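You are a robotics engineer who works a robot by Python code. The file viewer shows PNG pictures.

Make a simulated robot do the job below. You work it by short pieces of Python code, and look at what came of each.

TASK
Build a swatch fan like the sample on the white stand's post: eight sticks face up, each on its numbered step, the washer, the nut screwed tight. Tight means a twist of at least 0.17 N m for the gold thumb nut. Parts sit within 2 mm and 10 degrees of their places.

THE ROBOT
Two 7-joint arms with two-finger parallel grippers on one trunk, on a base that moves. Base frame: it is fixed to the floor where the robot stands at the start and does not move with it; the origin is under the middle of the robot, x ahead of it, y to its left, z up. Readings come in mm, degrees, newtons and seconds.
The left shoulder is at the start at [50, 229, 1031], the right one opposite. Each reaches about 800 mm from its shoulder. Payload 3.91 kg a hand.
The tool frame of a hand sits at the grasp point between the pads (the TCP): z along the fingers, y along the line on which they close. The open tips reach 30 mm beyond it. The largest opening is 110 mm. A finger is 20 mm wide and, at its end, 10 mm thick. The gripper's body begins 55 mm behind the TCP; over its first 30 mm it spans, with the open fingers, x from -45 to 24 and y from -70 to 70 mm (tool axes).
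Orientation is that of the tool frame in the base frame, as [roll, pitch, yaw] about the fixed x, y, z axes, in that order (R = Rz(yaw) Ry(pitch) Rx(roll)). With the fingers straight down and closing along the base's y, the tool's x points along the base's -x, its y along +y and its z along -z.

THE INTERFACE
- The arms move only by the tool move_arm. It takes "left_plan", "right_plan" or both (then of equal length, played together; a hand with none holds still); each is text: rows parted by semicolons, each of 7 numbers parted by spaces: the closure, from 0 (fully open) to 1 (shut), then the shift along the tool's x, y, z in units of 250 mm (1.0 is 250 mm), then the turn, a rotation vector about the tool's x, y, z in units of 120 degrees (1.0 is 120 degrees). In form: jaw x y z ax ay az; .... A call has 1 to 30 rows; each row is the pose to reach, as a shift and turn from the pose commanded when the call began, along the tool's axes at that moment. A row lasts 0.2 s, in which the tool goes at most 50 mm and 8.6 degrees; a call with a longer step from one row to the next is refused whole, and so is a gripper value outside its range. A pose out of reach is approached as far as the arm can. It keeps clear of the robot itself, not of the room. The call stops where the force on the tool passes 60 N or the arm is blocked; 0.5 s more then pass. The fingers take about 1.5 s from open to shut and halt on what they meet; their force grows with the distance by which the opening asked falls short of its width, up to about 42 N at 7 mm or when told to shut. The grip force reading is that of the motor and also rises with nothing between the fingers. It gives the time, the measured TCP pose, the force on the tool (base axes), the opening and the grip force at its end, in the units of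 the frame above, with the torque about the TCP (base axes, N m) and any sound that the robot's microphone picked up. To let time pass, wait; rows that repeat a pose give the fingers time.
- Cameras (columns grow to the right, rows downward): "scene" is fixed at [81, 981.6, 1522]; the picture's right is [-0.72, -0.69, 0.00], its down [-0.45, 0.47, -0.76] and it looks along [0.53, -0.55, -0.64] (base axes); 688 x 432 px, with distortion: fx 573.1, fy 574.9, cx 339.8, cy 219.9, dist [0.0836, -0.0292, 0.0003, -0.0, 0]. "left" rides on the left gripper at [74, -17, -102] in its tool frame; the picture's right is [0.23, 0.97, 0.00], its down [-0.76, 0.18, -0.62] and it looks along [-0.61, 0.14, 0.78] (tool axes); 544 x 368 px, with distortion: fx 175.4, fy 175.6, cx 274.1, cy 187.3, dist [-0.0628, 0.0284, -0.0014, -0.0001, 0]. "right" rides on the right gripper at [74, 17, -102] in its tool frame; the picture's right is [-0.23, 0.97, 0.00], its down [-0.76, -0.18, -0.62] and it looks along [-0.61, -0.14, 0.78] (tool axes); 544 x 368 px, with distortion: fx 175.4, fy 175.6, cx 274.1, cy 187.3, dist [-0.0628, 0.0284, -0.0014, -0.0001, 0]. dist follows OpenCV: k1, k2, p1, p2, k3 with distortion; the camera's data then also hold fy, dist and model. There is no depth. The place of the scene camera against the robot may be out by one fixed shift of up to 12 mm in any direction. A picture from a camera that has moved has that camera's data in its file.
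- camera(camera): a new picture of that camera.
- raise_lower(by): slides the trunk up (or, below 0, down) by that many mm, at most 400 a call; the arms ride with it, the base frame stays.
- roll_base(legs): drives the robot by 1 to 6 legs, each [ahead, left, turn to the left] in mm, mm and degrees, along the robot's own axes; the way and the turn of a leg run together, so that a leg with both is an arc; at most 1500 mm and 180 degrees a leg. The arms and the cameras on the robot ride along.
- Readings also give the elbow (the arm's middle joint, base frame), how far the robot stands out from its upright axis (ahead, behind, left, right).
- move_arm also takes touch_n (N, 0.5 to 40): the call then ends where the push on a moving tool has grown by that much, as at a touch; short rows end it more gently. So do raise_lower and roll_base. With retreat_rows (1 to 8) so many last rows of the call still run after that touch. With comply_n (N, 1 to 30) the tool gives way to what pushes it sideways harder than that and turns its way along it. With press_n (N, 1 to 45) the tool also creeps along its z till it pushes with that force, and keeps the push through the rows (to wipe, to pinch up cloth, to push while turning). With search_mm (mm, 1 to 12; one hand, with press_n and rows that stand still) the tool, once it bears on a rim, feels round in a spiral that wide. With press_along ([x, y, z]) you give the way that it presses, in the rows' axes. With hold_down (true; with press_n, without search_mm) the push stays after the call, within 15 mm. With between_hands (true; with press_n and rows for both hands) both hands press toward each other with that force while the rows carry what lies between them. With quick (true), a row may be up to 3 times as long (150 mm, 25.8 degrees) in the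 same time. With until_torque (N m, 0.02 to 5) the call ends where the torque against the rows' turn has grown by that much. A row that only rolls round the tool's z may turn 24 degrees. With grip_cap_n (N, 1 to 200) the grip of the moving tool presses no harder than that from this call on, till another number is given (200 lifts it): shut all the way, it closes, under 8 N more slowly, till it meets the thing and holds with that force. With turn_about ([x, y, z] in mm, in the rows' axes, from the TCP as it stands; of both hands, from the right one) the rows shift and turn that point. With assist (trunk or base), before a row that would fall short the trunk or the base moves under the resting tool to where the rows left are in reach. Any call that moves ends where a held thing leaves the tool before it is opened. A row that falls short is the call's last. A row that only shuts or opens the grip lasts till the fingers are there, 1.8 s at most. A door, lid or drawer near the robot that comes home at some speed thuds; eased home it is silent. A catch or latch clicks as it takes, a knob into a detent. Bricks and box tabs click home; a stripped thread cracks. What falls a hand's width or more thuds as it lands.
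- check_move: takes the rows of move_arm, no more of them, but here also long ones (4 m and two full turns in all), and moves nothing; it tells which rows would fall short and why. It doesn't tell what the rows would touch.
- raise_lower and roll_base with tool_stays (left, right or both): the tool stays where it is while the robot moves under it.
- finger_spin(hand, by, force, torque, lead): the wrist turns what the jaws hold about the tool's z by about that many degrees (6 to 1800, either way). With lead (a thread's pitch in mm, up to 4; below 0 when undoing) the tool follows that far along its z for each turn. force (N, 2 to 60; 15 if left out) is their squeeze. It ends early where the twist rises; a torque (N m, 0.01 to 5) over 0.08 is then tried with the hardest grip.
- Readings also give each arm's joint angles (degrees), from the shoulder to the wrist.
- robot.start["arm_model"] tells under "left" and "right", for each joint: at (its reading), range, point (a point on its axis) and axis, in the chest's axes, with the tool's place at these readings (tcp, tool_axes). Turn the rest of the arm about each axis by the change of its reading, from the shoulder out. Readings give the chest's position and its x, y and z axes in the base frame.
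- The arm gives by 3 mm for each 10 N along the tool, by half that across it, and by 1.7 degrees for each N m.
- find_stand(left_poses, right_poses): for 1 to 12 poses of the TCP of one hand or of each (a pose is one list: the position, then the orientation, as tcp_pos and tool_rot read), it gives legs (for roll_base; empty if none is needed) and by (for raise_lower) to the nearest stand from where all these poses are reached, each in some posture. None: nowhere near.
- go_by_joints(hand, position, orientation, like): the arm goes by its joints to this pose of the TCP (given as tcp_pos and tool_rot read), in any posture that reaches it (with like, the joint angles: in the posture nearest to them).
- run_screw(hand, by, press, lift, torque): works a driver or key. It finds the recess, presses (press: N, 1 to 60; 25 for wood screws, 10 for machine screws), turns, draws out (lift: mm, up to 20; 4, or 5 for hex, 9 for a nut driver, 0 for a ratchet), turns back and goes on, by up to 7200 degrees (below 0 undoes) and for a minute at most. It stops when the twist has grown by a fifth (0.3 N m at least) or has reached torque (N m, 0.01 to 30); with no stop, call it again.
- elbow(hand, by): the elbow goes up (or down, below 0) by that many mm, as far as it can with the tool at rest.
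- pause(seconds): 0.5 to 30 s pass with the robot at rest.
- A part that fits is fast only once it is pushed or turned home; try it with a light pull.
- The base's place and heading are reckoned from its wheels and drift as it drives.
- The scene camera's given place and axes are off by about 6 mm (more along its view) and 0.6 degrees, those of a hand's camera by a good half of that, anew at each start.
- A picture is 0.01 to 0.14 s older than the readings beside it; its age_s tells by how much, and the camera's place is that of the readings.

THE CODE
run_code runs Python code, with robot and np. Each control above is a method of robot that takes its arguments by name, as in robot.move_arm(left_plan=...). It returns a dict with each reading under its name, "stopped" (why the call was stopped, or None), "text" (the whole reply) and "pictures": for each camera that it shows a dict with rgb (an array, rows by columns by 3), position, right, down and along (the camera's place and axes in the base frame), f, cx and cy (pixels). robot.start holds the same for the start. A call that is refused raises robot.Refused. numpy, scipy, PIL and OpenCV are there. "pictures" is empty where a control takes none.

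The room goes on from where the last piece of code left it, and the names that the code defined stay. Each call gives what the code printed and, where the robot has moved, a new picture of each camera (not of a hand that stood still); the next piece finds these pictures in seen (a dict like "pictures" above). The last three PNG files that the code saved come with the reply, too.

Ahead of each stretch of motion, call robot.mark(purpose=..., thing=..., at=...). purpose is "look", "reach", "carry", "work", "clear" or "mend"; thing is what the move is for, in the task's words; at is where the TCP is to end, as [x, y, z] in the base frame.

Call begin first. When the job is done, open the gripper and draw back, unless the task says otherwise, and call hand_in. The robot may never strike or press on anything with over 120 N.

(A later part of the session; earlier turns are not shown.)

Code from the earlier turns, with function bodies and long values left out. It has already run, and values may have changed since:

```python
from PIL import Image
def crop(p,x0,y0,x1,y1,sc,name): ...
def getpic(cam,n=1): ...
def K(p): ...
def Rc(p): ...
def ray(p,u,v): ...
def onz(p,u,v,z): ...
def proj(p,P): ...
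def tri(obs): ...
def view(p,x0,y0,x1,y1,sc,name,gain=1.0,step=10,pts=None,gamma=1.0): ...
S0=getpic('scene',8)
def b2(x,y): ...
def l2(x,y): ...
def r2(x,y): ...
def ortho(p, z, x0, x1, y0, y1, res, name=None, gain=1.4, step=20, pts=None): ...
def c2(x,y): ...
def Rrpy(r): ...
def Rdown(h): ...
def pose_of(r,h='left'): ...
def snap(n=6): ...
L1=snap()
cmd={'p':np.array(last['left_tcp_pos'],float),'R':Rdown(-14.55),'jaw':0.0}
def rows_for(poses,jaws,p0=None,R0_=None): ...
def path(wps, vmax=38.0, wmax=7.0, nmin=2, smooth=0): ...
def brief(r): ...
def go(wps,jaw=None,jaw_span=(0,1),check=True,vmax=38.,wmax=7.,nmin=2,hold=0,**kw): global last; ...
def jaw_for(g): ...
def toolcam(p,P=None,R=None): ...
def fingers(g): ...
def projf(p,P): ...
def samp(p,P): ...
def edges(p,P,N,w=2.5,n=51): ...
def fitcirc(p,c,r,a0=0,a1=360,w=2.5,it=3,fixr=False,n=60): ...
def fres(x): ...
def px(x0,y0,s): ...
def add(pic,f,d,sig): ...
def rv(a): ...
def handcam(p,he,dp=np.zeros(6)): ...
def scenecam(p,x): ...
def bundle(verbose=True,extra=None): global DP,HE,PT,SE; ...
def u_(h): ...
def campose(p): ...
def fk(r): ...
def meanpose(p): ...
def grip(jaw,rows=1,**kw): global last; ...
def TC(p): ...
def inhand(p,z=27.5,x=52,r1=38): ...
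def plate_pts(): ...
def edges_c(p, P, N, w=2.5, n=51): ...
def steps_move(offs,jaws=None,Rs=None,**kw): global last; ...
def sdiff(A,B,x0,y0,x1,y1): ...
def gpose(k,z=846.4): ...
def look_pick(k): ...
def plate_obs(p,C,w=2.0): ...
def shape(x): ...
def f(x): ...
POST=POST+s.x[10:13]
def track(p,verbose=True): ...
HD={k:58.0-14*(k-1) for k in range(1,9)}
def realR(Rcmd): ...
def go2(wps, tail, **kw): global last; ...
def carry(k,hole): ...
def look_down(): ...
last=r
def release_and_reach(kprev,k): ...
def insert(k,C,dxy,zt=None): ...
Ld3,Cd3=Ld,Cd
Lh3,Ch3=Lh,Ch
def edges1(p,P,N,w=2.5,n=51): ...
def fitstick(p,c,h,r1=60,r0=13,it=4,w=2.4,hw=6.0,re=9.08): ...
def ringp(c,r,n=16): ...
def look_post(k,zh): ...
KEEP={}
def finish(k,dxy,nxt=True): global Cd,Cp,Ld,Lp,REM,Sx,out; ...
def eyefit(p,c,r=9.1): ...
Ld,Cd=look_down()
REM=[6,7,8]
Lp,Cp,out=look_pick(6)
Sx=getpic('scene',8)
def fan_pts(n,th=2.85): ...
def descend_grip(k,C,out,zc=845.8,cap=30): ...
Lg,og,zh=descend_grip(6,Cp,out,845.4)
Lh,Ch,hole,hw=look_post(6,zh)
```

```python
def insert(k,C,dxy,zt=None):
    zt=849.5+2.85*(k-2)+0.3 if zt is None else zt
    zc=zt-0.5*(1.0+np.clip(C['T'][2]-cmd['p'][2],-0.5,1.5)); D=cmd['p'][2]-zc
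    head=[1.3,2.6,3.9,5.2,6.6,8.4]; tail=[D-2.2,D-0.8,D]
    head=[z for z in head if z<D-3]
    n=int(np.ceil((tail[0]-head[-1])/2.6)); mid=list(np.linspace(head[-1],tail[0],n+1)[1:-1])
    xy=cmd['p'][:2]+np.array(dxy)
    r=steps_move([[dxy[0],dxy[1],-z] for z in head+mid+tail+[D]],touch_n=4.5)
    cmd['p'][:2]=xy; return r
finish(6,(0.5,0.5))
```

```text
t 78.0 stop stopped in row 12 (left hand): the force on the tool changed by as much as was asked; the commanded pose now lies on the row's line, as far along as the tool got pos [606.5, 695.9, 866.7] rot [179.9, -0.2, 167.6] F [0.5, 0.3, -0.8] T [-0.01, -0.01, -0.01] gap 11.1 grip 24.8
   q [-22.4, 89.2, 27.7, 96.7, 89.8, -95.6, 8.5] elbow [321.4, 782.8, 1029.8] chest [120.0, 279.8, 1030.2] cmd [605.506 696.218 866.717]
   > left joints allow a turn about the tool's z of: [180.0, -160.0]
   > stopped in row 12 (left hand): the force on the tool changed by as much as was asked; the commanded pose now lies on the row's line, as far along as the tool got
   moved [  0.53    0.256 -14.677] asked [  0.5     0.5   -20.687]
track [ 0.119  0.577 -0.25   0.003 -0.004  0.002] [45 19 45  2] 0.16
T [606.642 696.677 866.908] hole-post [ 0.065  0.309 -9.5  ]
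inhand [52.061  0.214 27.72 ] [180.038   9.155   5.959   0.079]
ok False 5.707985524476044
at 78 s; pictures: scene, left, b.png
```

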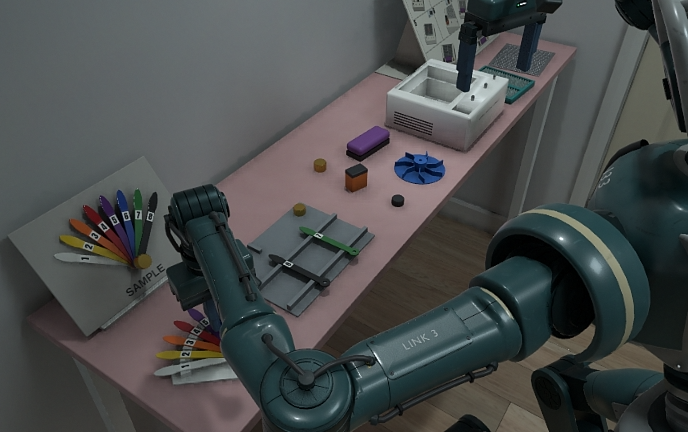

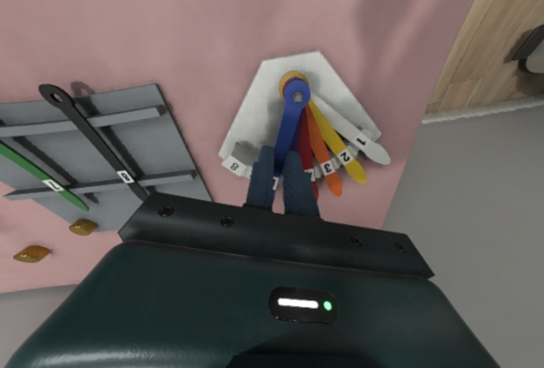

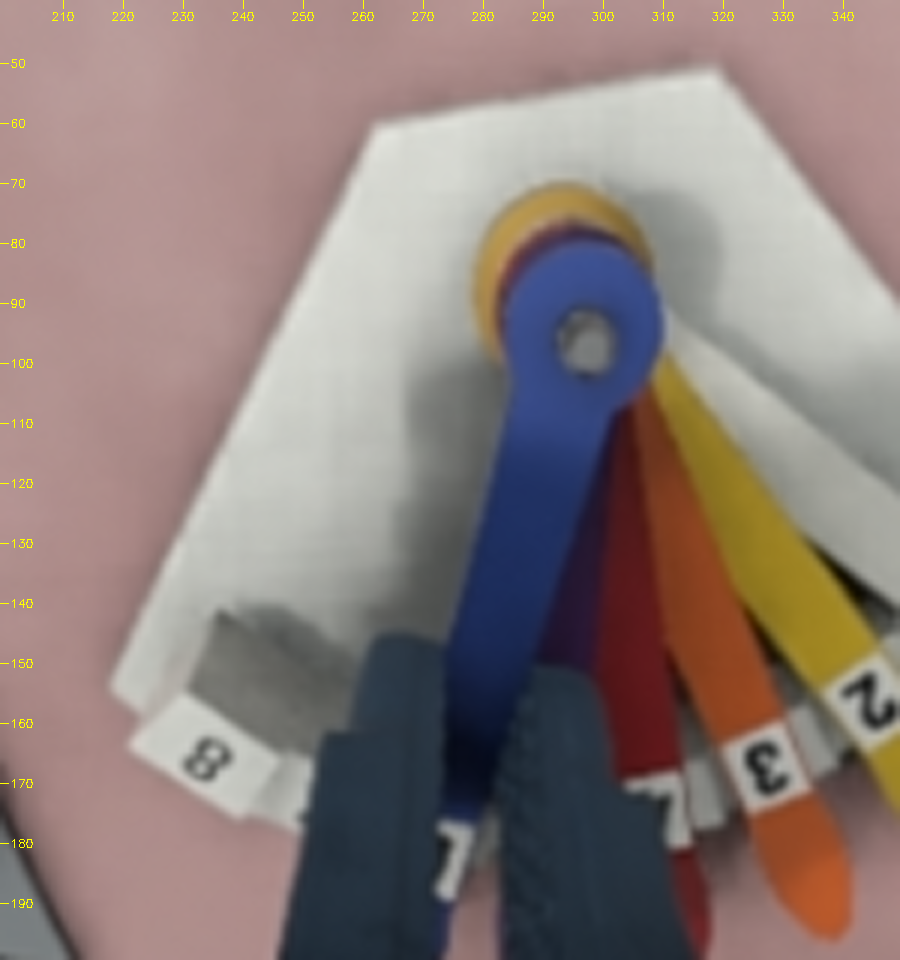

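```python
def rest_down(k,D,dxy=(0,0),nxt=True):
    global Ld,Cd,REM,Lp,Cp,out,Sx
    n=int(np.ceil(D/1.3)); r=steps_move([[dxy[0],dxy[1],-z] for z in list(np.linspace(0,D,n+1)[1:])+[D]],touch_n=4.5)
    Ld,Cd=look_down(); KEEP['d%d'%k]=(Ld,Cd)
    e=Cd['T']+Cd['TR']@hole-POST; o=inhand(Ld,zh,hole[0]); print('inhand',o[0],np.array(o[1:]))
    zt=849.8+2.85*(k-2)
    ok=(not r['stopped']) and r['left_wrist_force'][2]<1.4 and -0.7<Cd['T'][2]-zt<1.6 and np.hypot(*e[:2])<1.0 and np.linalg.norm(o[0]-hole)<1.0
    print('ok',ok,Cd['T'][2]-zt)
    if ok and nxt:
        release_and_reach(k,k+1); REM=list(range(k+1,9))
        Lp,Cp,out=look_pick(k+1)
        Sx=getpic('scene',8); view(Sx,145,280,275,390,9,'c.png',1.7,10,projf(scenecam(Sx,SE),fan_pts(k)-[0,0,0.4]))
rest_down(6,5.5,(0,-0.15))
```

```text
t 79.4 stop None pos [606.7, 697.2, 862.2] rot [179.9, -0.2, 167.7] F [-0.5, 0.1, -0.5] T [0.01, -0.01, 0.01] gap 11.1 grip 24.4
   q [-22.6, 88.8, 27.3, 96.8, 89.4, -94.9, 8.4] elbow [319.7, 782.4, 1028.5] chest [120.0, 279.8, 1030.3] cmd [605.476 696.311 861.217]
   > left joints allow a turn about the tool's z of: [180.0, -160.0]
   moved [ 0.001  0.299 -5.246] asked [ 0.   -0.15 -5.5 ]
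track [ 0.164  0.131 -0.383 -0.001 -0.004 -0.016] [45 19 45  1] 0.16
T [606.454 697.087 861.344] hole-post [ -0.085   0.717 -15.134]
inhand [51.888  0.23  27.72 ] [180.089   9.208   5.951   0.096]
ok True 0.14380643114009217
t 80.0 stop None pos [606.7, 697.3, 862.3] rot [179.9, -0.1, 167.7] F [-0.4, 0.1, -0.5] T [0.01, -0.01, -0.01] gap 17.1 grip 0.0
   q [-22.6, 88.8, 27.3, 96.8, 89.4, -94.9, 8.5] elbow [319.7, 782.4, 1028.5] chest [120.0, 279.8, 1030.3] cmd [605.476 696.311 861.217]
   > left_mean force: [0.02, 0.05, -0.08]
   > right_mean force: [-0.02, 0.32, 0.08]
   > left joints allow a turn about the tool's z of: [180.0, -160.0]
every row is in reach
t 82.7 stop None pos [630.4, 438.3, 855.8] rot [-179.9, 0.0, -170.8] F [-0.9, 0.2, -1.0] T [0.01, 0.03, 0.03] gap 21.1 grip 0.2
   q [-49.2, 134.0, 36.9, 103.6, 113.8, -65.1, 63.1] elbow [452.0, 648.0, 1167.1] chest [120.0, 279.7, 1030.1] cmd [628.288 436.658 855.   ]
   > left joints allow a turn about the tool's z of: [240.0, -110.0]
T [630.579 438.59  855.937]
7 [578.948 427.633 819.046] [-0.022 -0.827  0.   ] [9.862 9.078 5.986 0.097] 9.29
8 [564.975 516.599 819.045] [-0.379  0.235  0.   ] [9.173 9.115 5.897 0.123] 9.73
at 83 s; pictures: scene, left, b.png, a.png, c.png
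```

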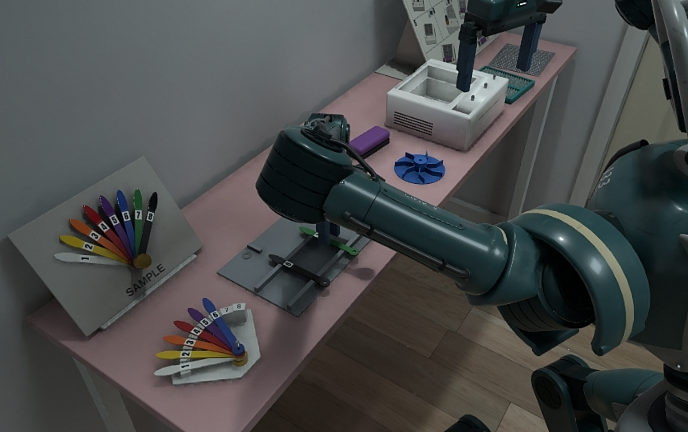

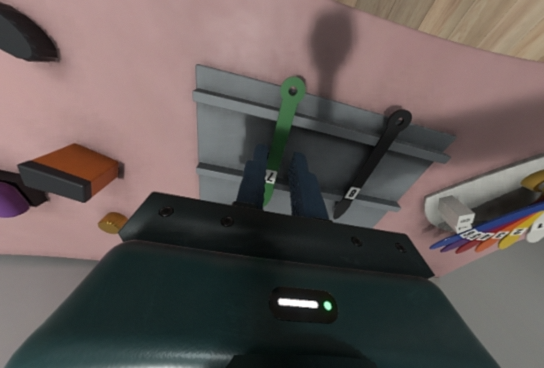

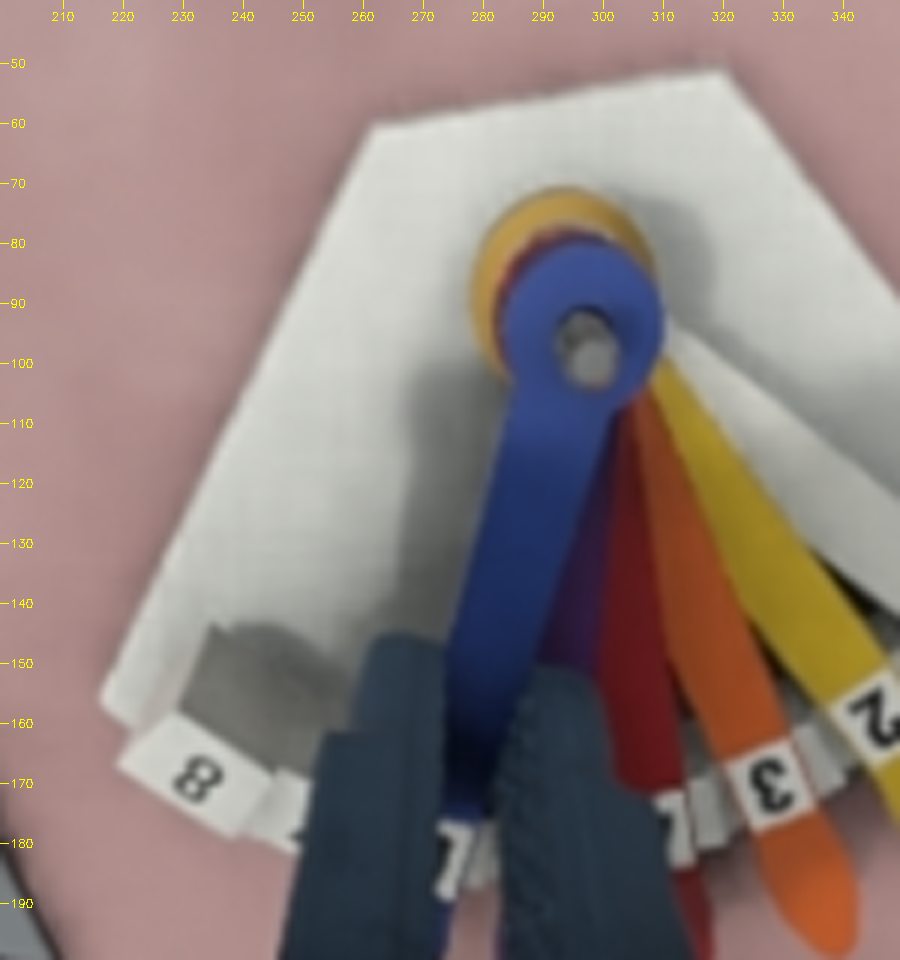

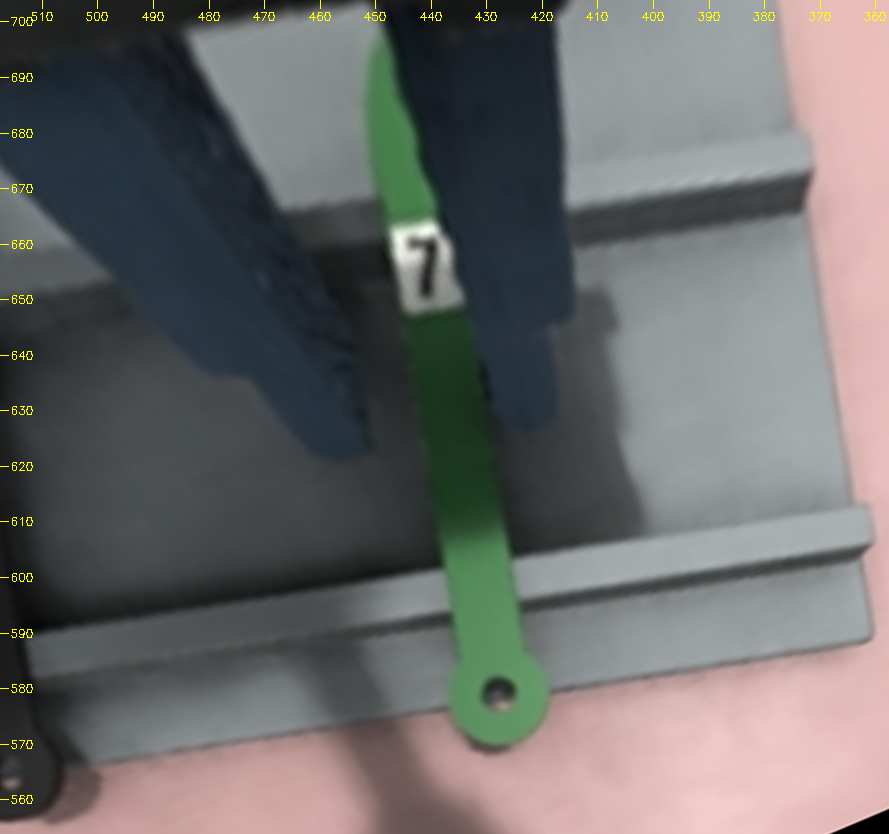

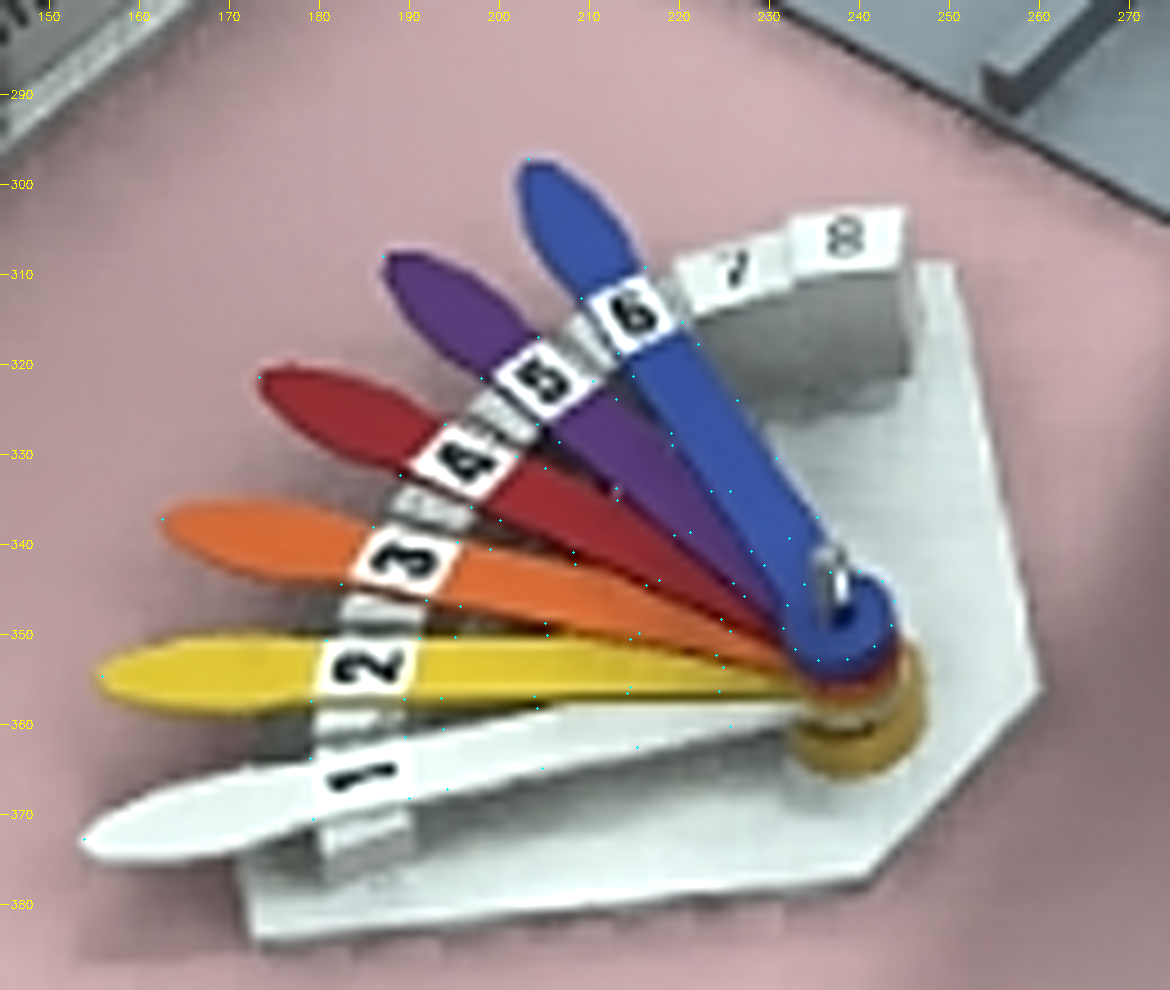

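```python
Lg,og,zh=descend_grip(7,Cp,out,845.4)
r=carry(7,og[0])
Lh,Ch,hole,hw=look_post(7,zh)
```

```text
delta [-0.032 -1.987 -9.6  ]
t 83.6 stop None pos [628.9, 434.4, 846.0] rot [-179.9, 0.0, -170.8] F [0.2, 0.0, -0.4] T [-0.01, -0.01, 0.0] gap 21.1 grip 0.0
   q [-50.5, 134.7, 36.8, 103.7, 113.3, -63.6, 63.8] elbow [456.0, 647.0, 1163.2] chest [120.0, 279.7, 1030.1] cmd [628.256 434.671 845.4  ]
   > left joints allow a turn about the tool's z of: [240.0, -110.0]
T [629.721 434.835 846.463] [52.017  0.543 27.363] [179.607   9.065   6.053   0.112]
t 85.1 stop None pos [629.2, 434.9, 845.9] rot [-179.9, 0.0, -170.8] F [0.7, -1.7, -0.2] T [0.0, 0.0, -0.03] gap 10.8 grip 25.3
   q [-50.5, 134.7, 36.8, 103.7, 113.2, -63.7, 63.7] elbow [458.0, 645.3, 1165.0] chest [120.0, 279.8, 1030.1] cmd [628.256 434.671 845.4  ]
   > left_mean force: [-0.13, -0.01, 0.13]
   > right_mean force: [0.0, -0.34, -0.15]
   > left joints allow a turn about the tool's z of: [240.0, -110.0]
[51.665 -0.243 27.363] [179.678   9.1     5.977   0.104] (array([51.457,  0.057, 27.363]), np.float64(3.047819827859413), np.float64(0.17454941973698226))
every row is in reach
t 88.0 stop None pos [603.4, 686.8, 882.2] rot [-179.7, 0.1, 154.1] F [-0.1, -1.0, -1.3] T [0.0, 0.0, -0.02] gap 10.8 grip 25.4
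   q [-20.4, 89.1, 28.3, 98.7, 90.6, -97.8, -3.0] elbow [318.3, 785.4, 1029.3] chest [119.4, 278.2, 1032.1] cmd [600.485 684.529 881.033]
   > left joints allow a turn about the tool's z of: [170.0, -170.0]
track [-0.416 -0.262 -0.249 -0.     0.    -0.019] [45 19 45  1] 0.18
inhand [51.563 -0.122 27.363] [179.764   9.127   5.986   0.066] 
 T [602.297 685.795 881.379] hole-post now [0.336 0.398 5.03 ] from rack [0.191 0.333 5.03 ]
at 88 s; pictures: scene, left, b.png, a.png
```

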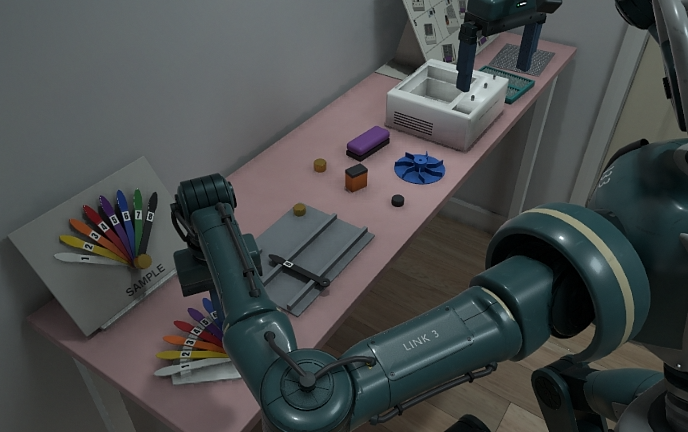

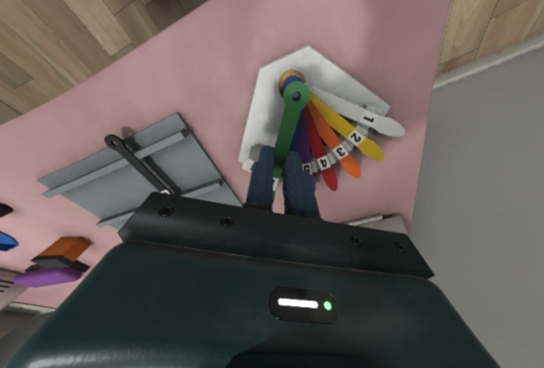

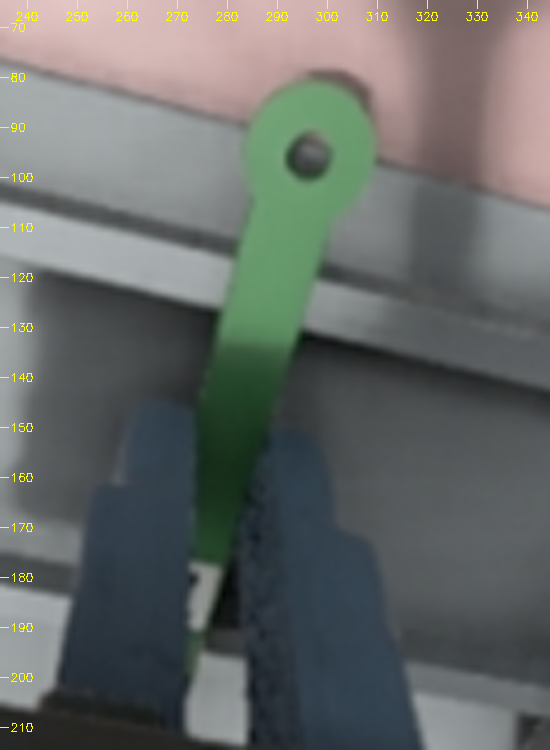

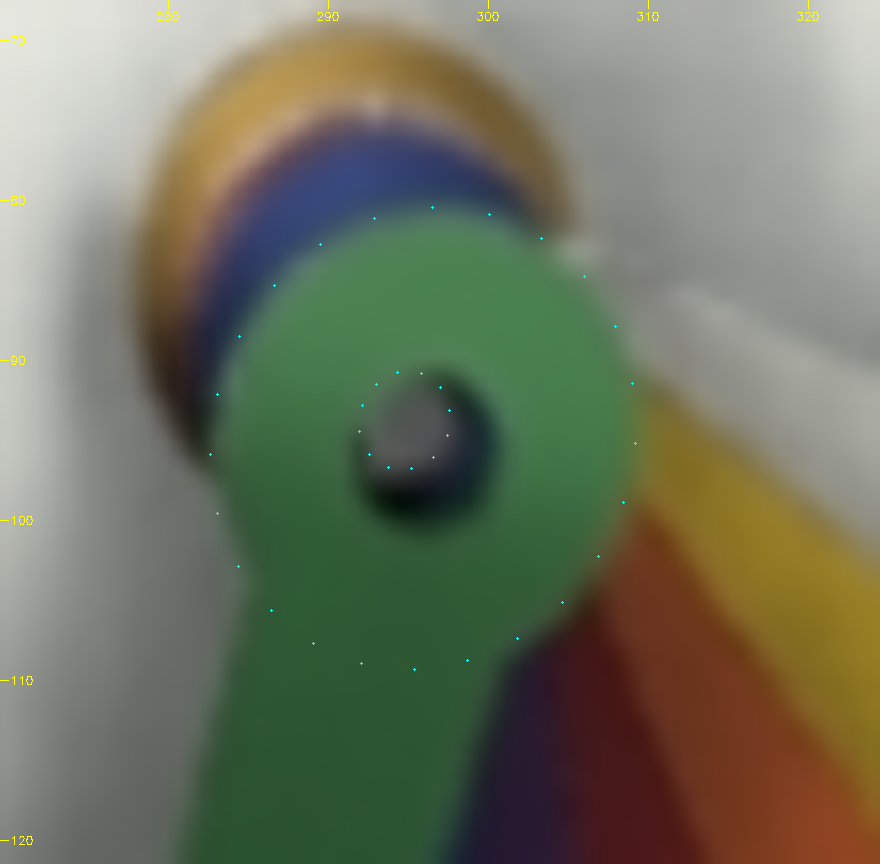

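```python
finish(7,(0.0,-0.05))
```

```text
t 90.6 stop None pos [601.1, 685.4, 863.2] rot [-179.7, 0.2, 154.1] F [0.3, 0.0, -0.8] T [-0.02, 0.01, -0.02] gap 10.8 grip 24.9
   q [-21.3, 88.0, 26.9, 99.3, 89.3, -95.7, -2.9] elbow [316.0, 782.1, 1023.1] chest [119.4, 278.2, 1032.1] cmd [600.485 684.479 863.377]
   > left joints allow a turn about the tool's z of: [170.0, -170.0]
   moved [ -1.006  -0.372 -17.79 ] asked [  0.     -0.05  -17.656]
track [ 0.16   0.038 -0.058  0.004 -0.002 -0.002] [45 19 45  2] 0.19
T [601.369 685.318 863.182] hole-post [ -0.739  -0.195 -13.204]
inhand [51.454 -0.025 27.363] [180.062   9.089   5.949   0.071]
ok False -0.8679261815285599
at 91 s; pictures: scene, left, b.png
```

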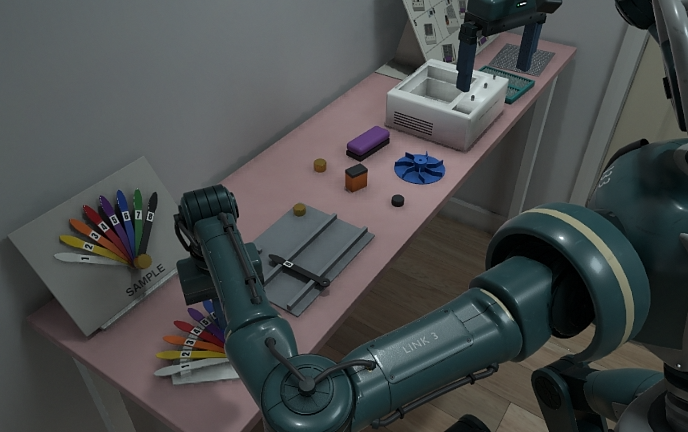

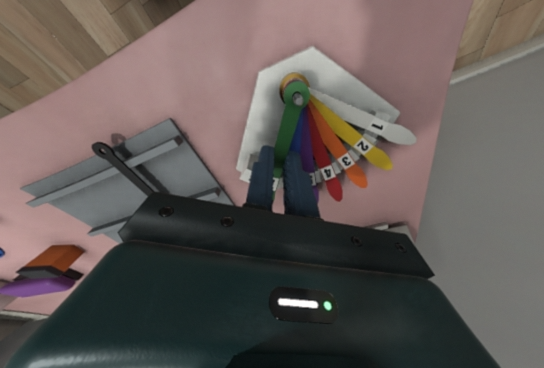

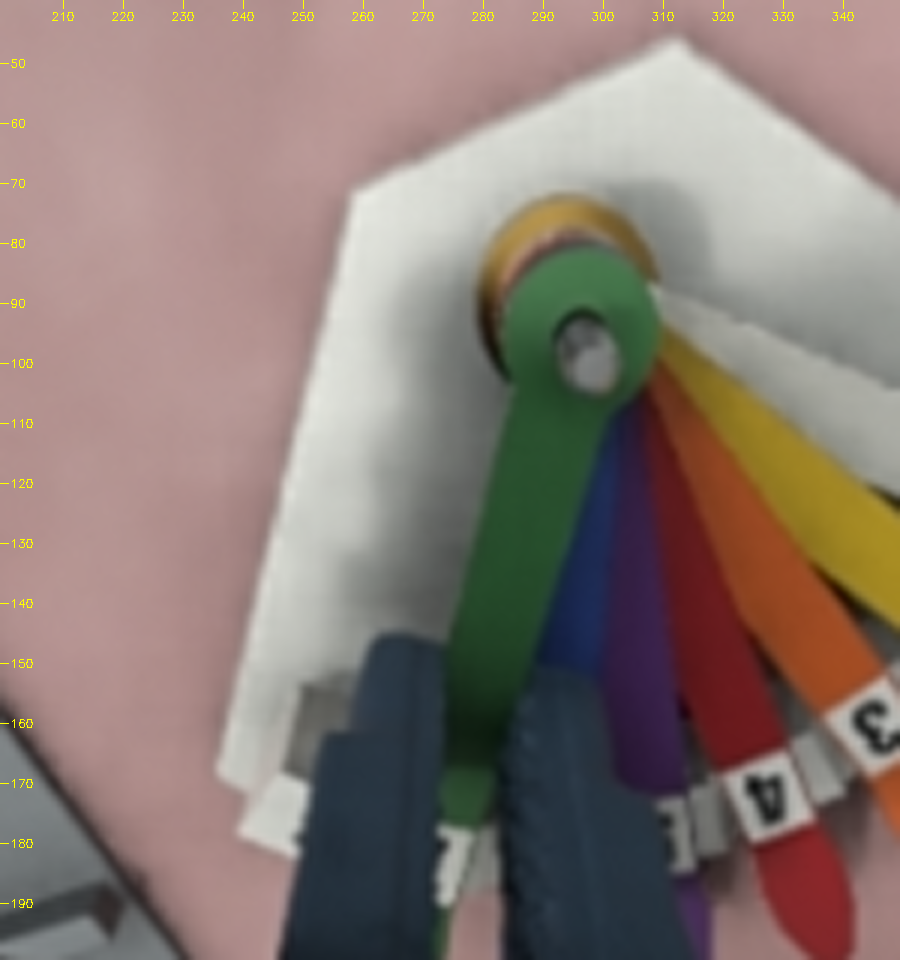

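```python
release_and_reach(7,8); REM=[8]
Lp,Cp,out=look_pick(8); KEEP['p8']=(Lp,Cp)
Sx=getpic('scene',8); view(Sx,145,280,275,390,9,'c.png',1.7,10,projf(scenecam(Sx,SE),fan_pts(7)-[0,0,0.4]))
```

```text
t 91.4 stop None pos [601.1, 685.3, 863.1] rot [-179.7, 0.2, 153.6] F [-0.9, 0.0, 0.2] T [0.01, 0.01, 0.02] gap 17.0 grip 0.1
   q [-21.2, 88.0, 26.9, 99.3, 89.3, -95.7, -3.4] elbow [316.0, 782.1, 1023.1] chest [119.4, 278.2, 1032.1] cmd [600.485 684.479 863.377]
   > left_mean force: [-0.19, 0.01, -0.03]
   > right_mean force: [-0.14, 0.01, 0.15]
   > left joints allow a turn about the tool's z of: [170.0, -170.0]
every row is in reach
t 93.9 stop None pos [617.6, 526.9, 856.6] rot [180.0, 0.0, -170.4] F [-0.6, -0.4, 0.1] T [0.0, 0.0, -0.04] gap 21.1 grip 0.2
   q [-41.0, 118.6, 30.5, 107.2, 107.1, -71.1, 55.4] elbow [406.8, 717.2, 1139.8] chest [119.0, 279.1, 1031.8] cmd [614.607 524.95  855.   ]
   > left joints allow a turn about the tool's z of: [230.0, -130.0]
T [617.415 526.38  856.63 ]
8 [564.846 516.943 819.045] [-0.508  0.579  0.   ] [9.505 9.054 5.982 0.063] 9.73
at 94 s; pictures: scene, left, a.png, c.png
```

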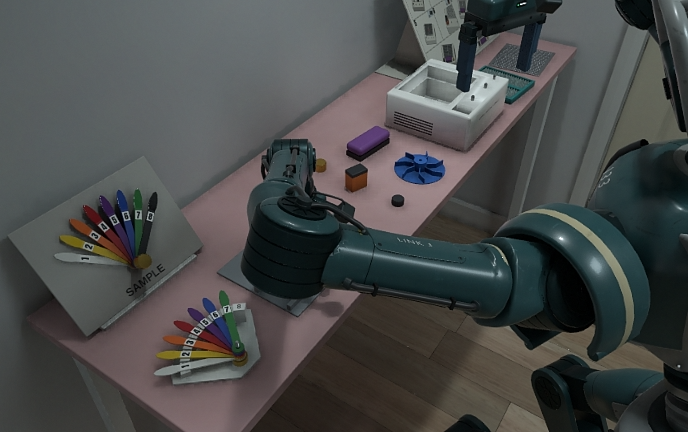

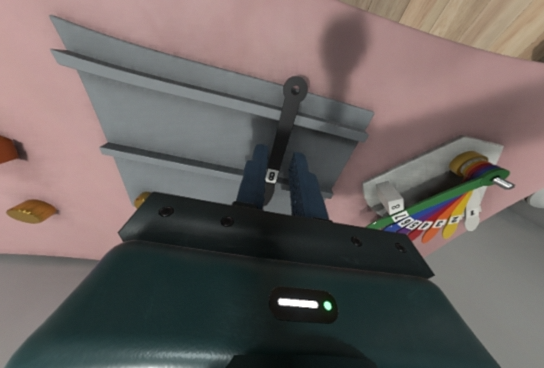

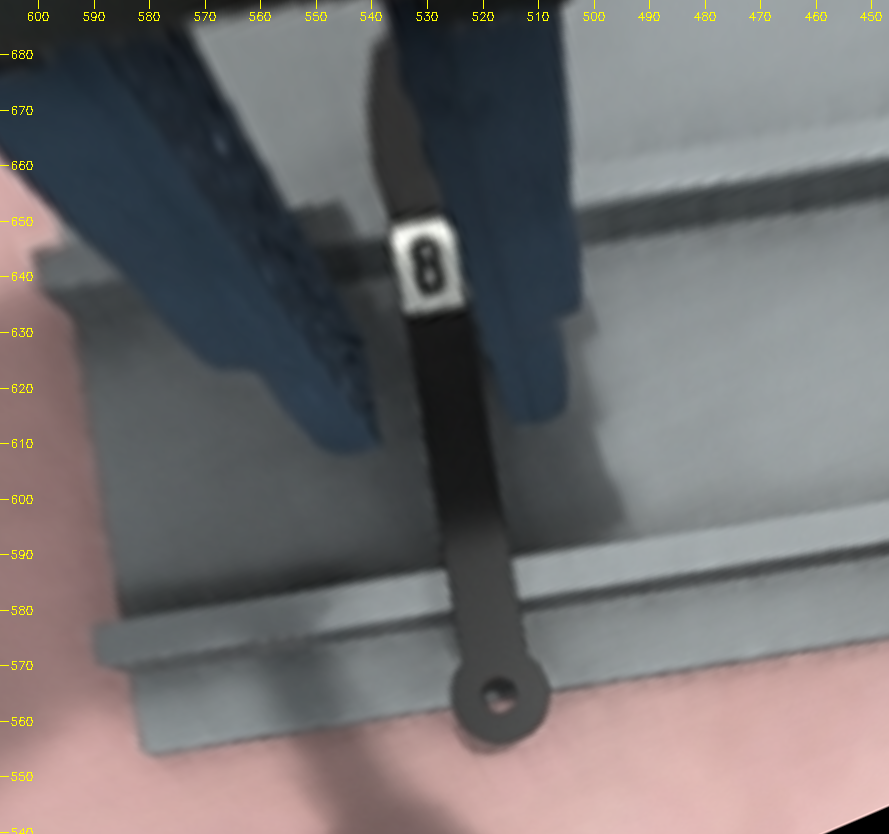

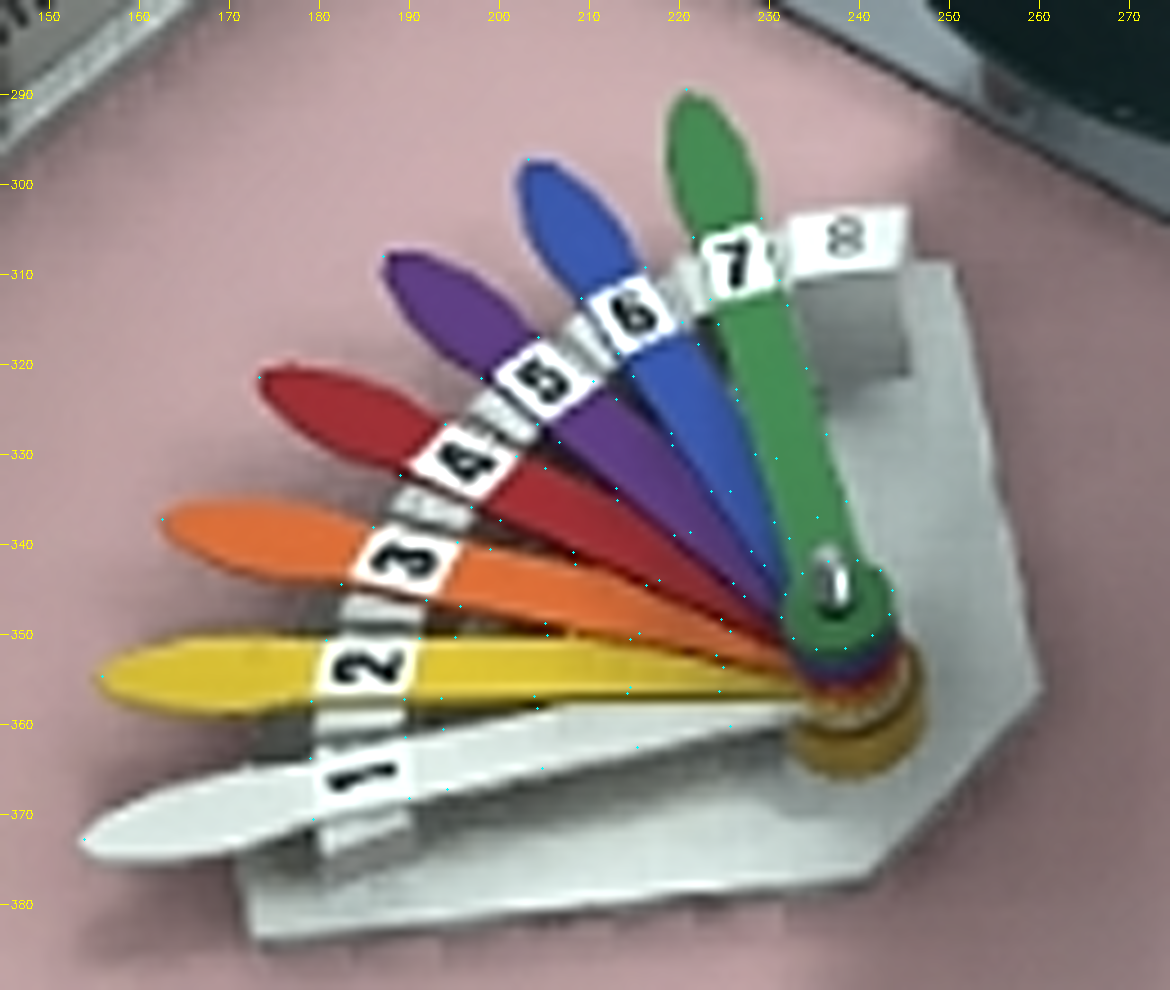

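```python
Lg,og,zh=descend_grip(8,Cp,out,845.4)
r=carry(8,og[0])
Lh,Ch,hole,hw=look_post(8,zh)
```

```text
delta [-0.589 -0.734 -9.6  ]
t 95.0 stop None pos [614.4, 524.8, 846.5] rot [180.0, -0.1, -170.3] F [-0.5, -0.1, -0.7] T [-0.01, 0.01, 0.03] gap 21.1 grip 0.1
   q [-42.1, 118.6, 30.0, 108.0, 106.1, -69.4, 56.2] elbow [406.6, 716.9, 1135.6] chest [119.0, 279.1, 1031.8] cmd [614.018 524.216 845.4  ]
   > left joints allow a turn about the tool's z of: [230.0, -130.0]
T [614.689 524.751 846.025] [50.51   0.211 26.925] [180.184   9.052   5.99    0.093]
t 96.2 stop None pos [614.6, 524.9, 848.2] rot [180.0, 0.0, -170.4] F [-0.1, 0.0, 2.3] T [-0.02, -0.01, 0.02] gap 10.9 grip 24.7
   q [-42.0, 118.6, 30.0, 107.9, 106.2, -69.5, 56.2] elbow [406.6, 716.9, 1135.6] chest [118.8, 279.0, 1031.8] cmd [614.018 524.216 845.4  ]
   > left_mean force: [0.08, -0.05, 0.91]
   > right_mean force: [0.31, -0.13, -0.02]
   > left joints allow a turn about the tool's z of: [230.0, -130.0]
[50.791 -0.136 26.925] [180.012   9.031   5.949   0.074] (array([50.737, -0.055, 26.925]), np.float64(3.079273427216365), np.float64(0.24740215348233816))
every row is in reach
t 99.1 stop None pos [593.5, 677.2, 880.9] rot [179.7, -0.1, 139.8] F [-0.2, -0.8, -0.4] T [0.03, 0.02, 0.03] gap 10.9 grip 25.9
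   q [-17.1, 87.4, 26.4, 101.8, 89.3, -99.6, -14.9] elbow [317.5, 782.9, 1023.5] chest [119.0, 279.1, 1031.8] cmd [592.932 674.467 880.59 ]
   > left joints allow a turn about the tool's z of: [150.0, -180.0]
track [ 0.263 -0.16   0.735  0.009  0.001 -0.007] [45 19 40  4] 0.16
inhand [50.474  0.009 26.925] [180.099   8.996   5.958   0.084] 
 T [594.423 676.524 881.46 ] hole-post now [0.378 1.488 5.712] from rack [0.042 1.582 5.712]
at 99 s; pictures: scene, left, b.png, a.png
```

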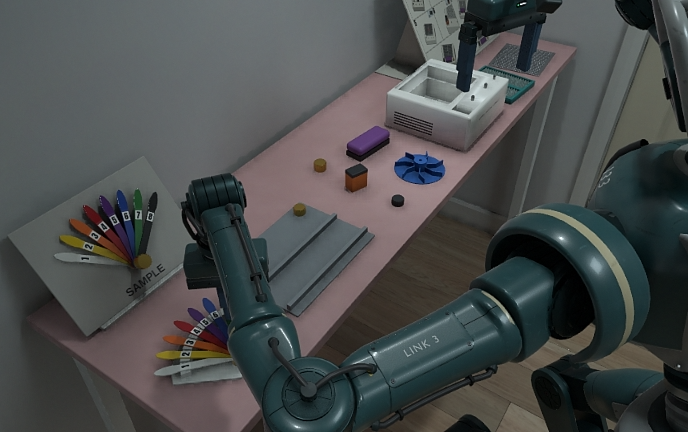

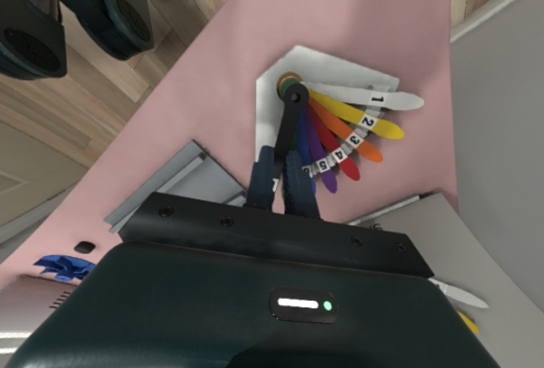

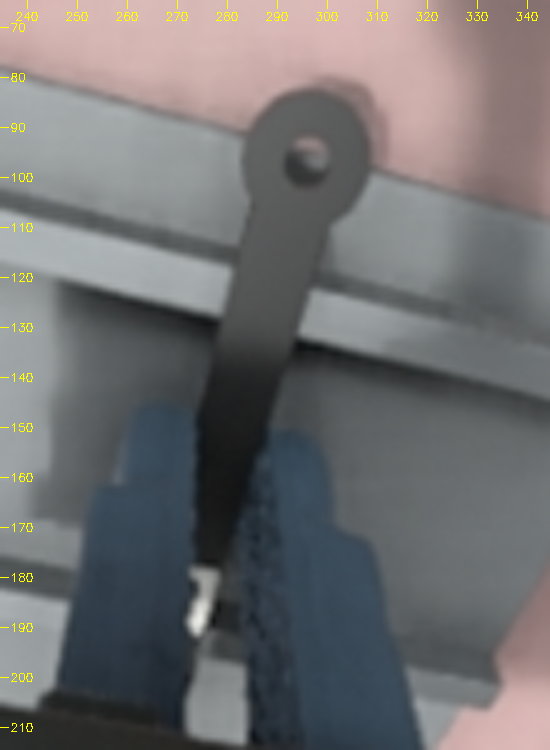

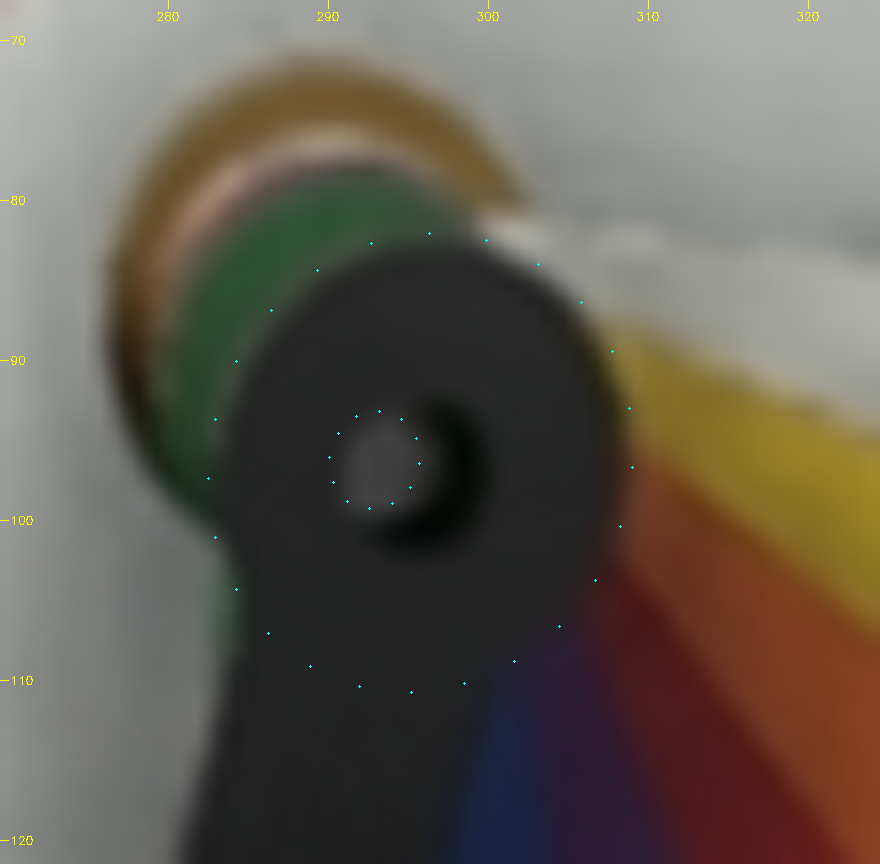

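```python
r=steps_move([[0,-0.8,-1.2],[0,-0.8,-2.4],[0,-0.8,-2.4]])
Lh,Ch,hole,hw=look_post(8,zh)
```

```text
t 99.8 stop None pos [594.8, 675.7, 878.0] rot [179.8, 0.0, 139.9] F [0.5, -0.1, -0.1] T [0.03, -0.03, -0.04] gap 10.9 grip 24.9
   q [-17.3, 87.3, 26.1, 102.1, 89.2, -99.2, -14.6] elbow [317.8, 785.8, 1017.5] chest [119.0, 279.1, 1031.8] cmd [592.932 673.667 878.19 ]
   > left joints allow a turn about the tool's z of: [150.0, -180.0]
   moved [-0.568 -1.412 -3.146] asked [ 0.  -0.8 -2.4]
track [-0.022  0.533  0.358  0.011  0.     0.013] [45 19 38  4] 0.16
inhand [50.508  0.044 26.925] [180.103   8.971   5.994   0.086] 
 T [594.526 675.38  878.431] hole-post now [0.43  0.326 2.67 ] from rack [0.098 0.37  2.669]
at 100 s; pictures: scene, a.png
```

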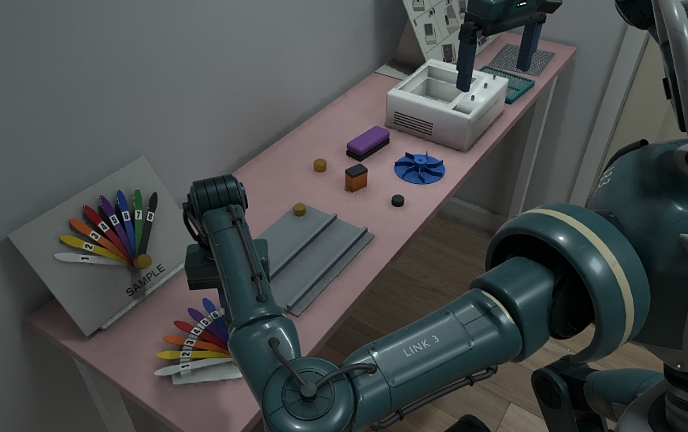

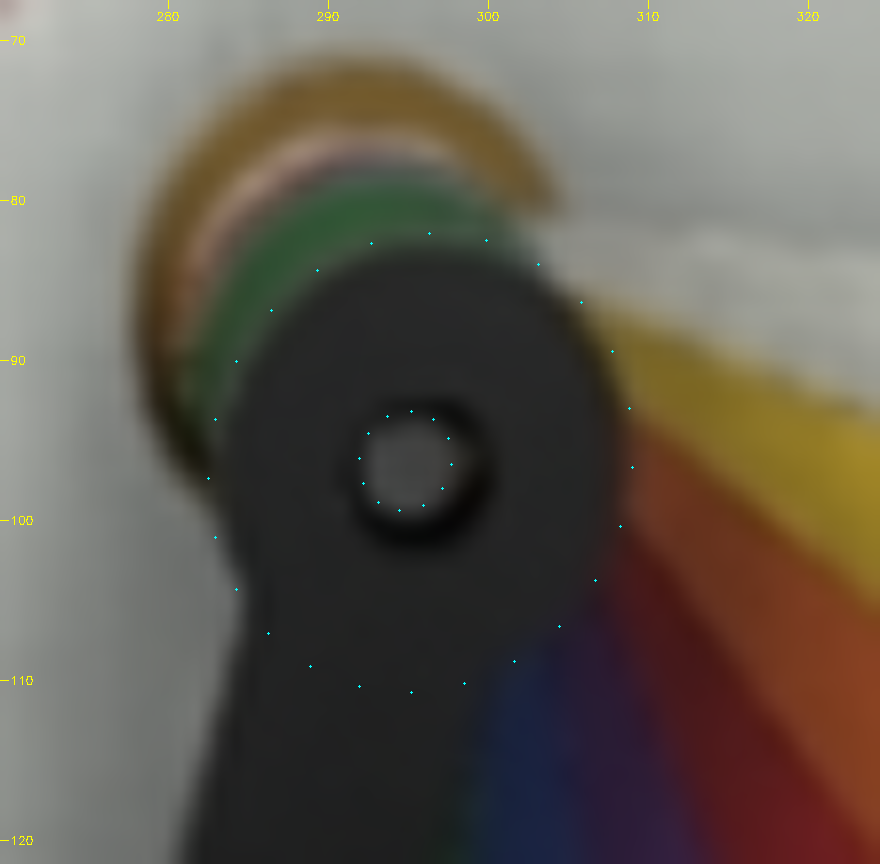

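```python
r=insert(8,Ch,(0,-0.05),866.6)
Ld,Cd=look_down(); KEEP['d8']=(Ld,Cd); print(inhand(Ld,zh,50.5))
ims=[]
for C in (Ch3,Cd3,KEEP['h4'][1],KEEP['d4'][1]):
    ortho(C,804.,680.,770.,500.,590.,0.18,'t.png',1.7,10); ims.append(np.array(Image.open('t.png')))
Image.fromarray(np.vstack([np.hstack(ims[:2]),np.hstack(ims[2:])])).save('a.png')
ims=[]
for C in (scenecam(S0,SE),handcam(L1,HE,DP['L1'])):
    ortho(C,804.,680.,770.,500.,590.,0.18,'t.png',1.6,10); ims.append(np.array(Image.open('t.png')))
Image.fromarray(np.hstack(ims)).save('c.png')
```

```text
t 102.0 stop None pos [594.2, 675.0, 867.0] rot [179.8, 0.1, 139.8] F [0.1, -0.4, 0.8] T [0.05, -0.05, 0.02] gap 10.9 grip 25.1
   q [-17.8, 86.4, 25.3, 102.5, 88.1, -98.1, -14.6] elbow [315.5, 786.0, 1013.6] chest [119.0, 279.1, 1031.8] cmd [592.932 673.617 865.98 ]
   > left joints allow a turn about the tool's z of: [150.0, -180.0]
   moved [ -0.673  -0.062 -11.104] asked [  0.     -0.05  -12.211]
track [ 0.184  0.174  0.319  0.006 -0.002 -0.041] [45 19 35  4] 0.15
T [593.852 675.296 867.1  ] hole-post [-0.511  0.334 -8.699]
(array([50.486, -0.061, 26.925]), np.float64(179.91592341907892), np.float64(9.033048831959025), np.float64(5.970167901993873), np.float64(0.05474466869631556))
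at 102 s; pictures: scene, left, a.png, t.png, c.png
```

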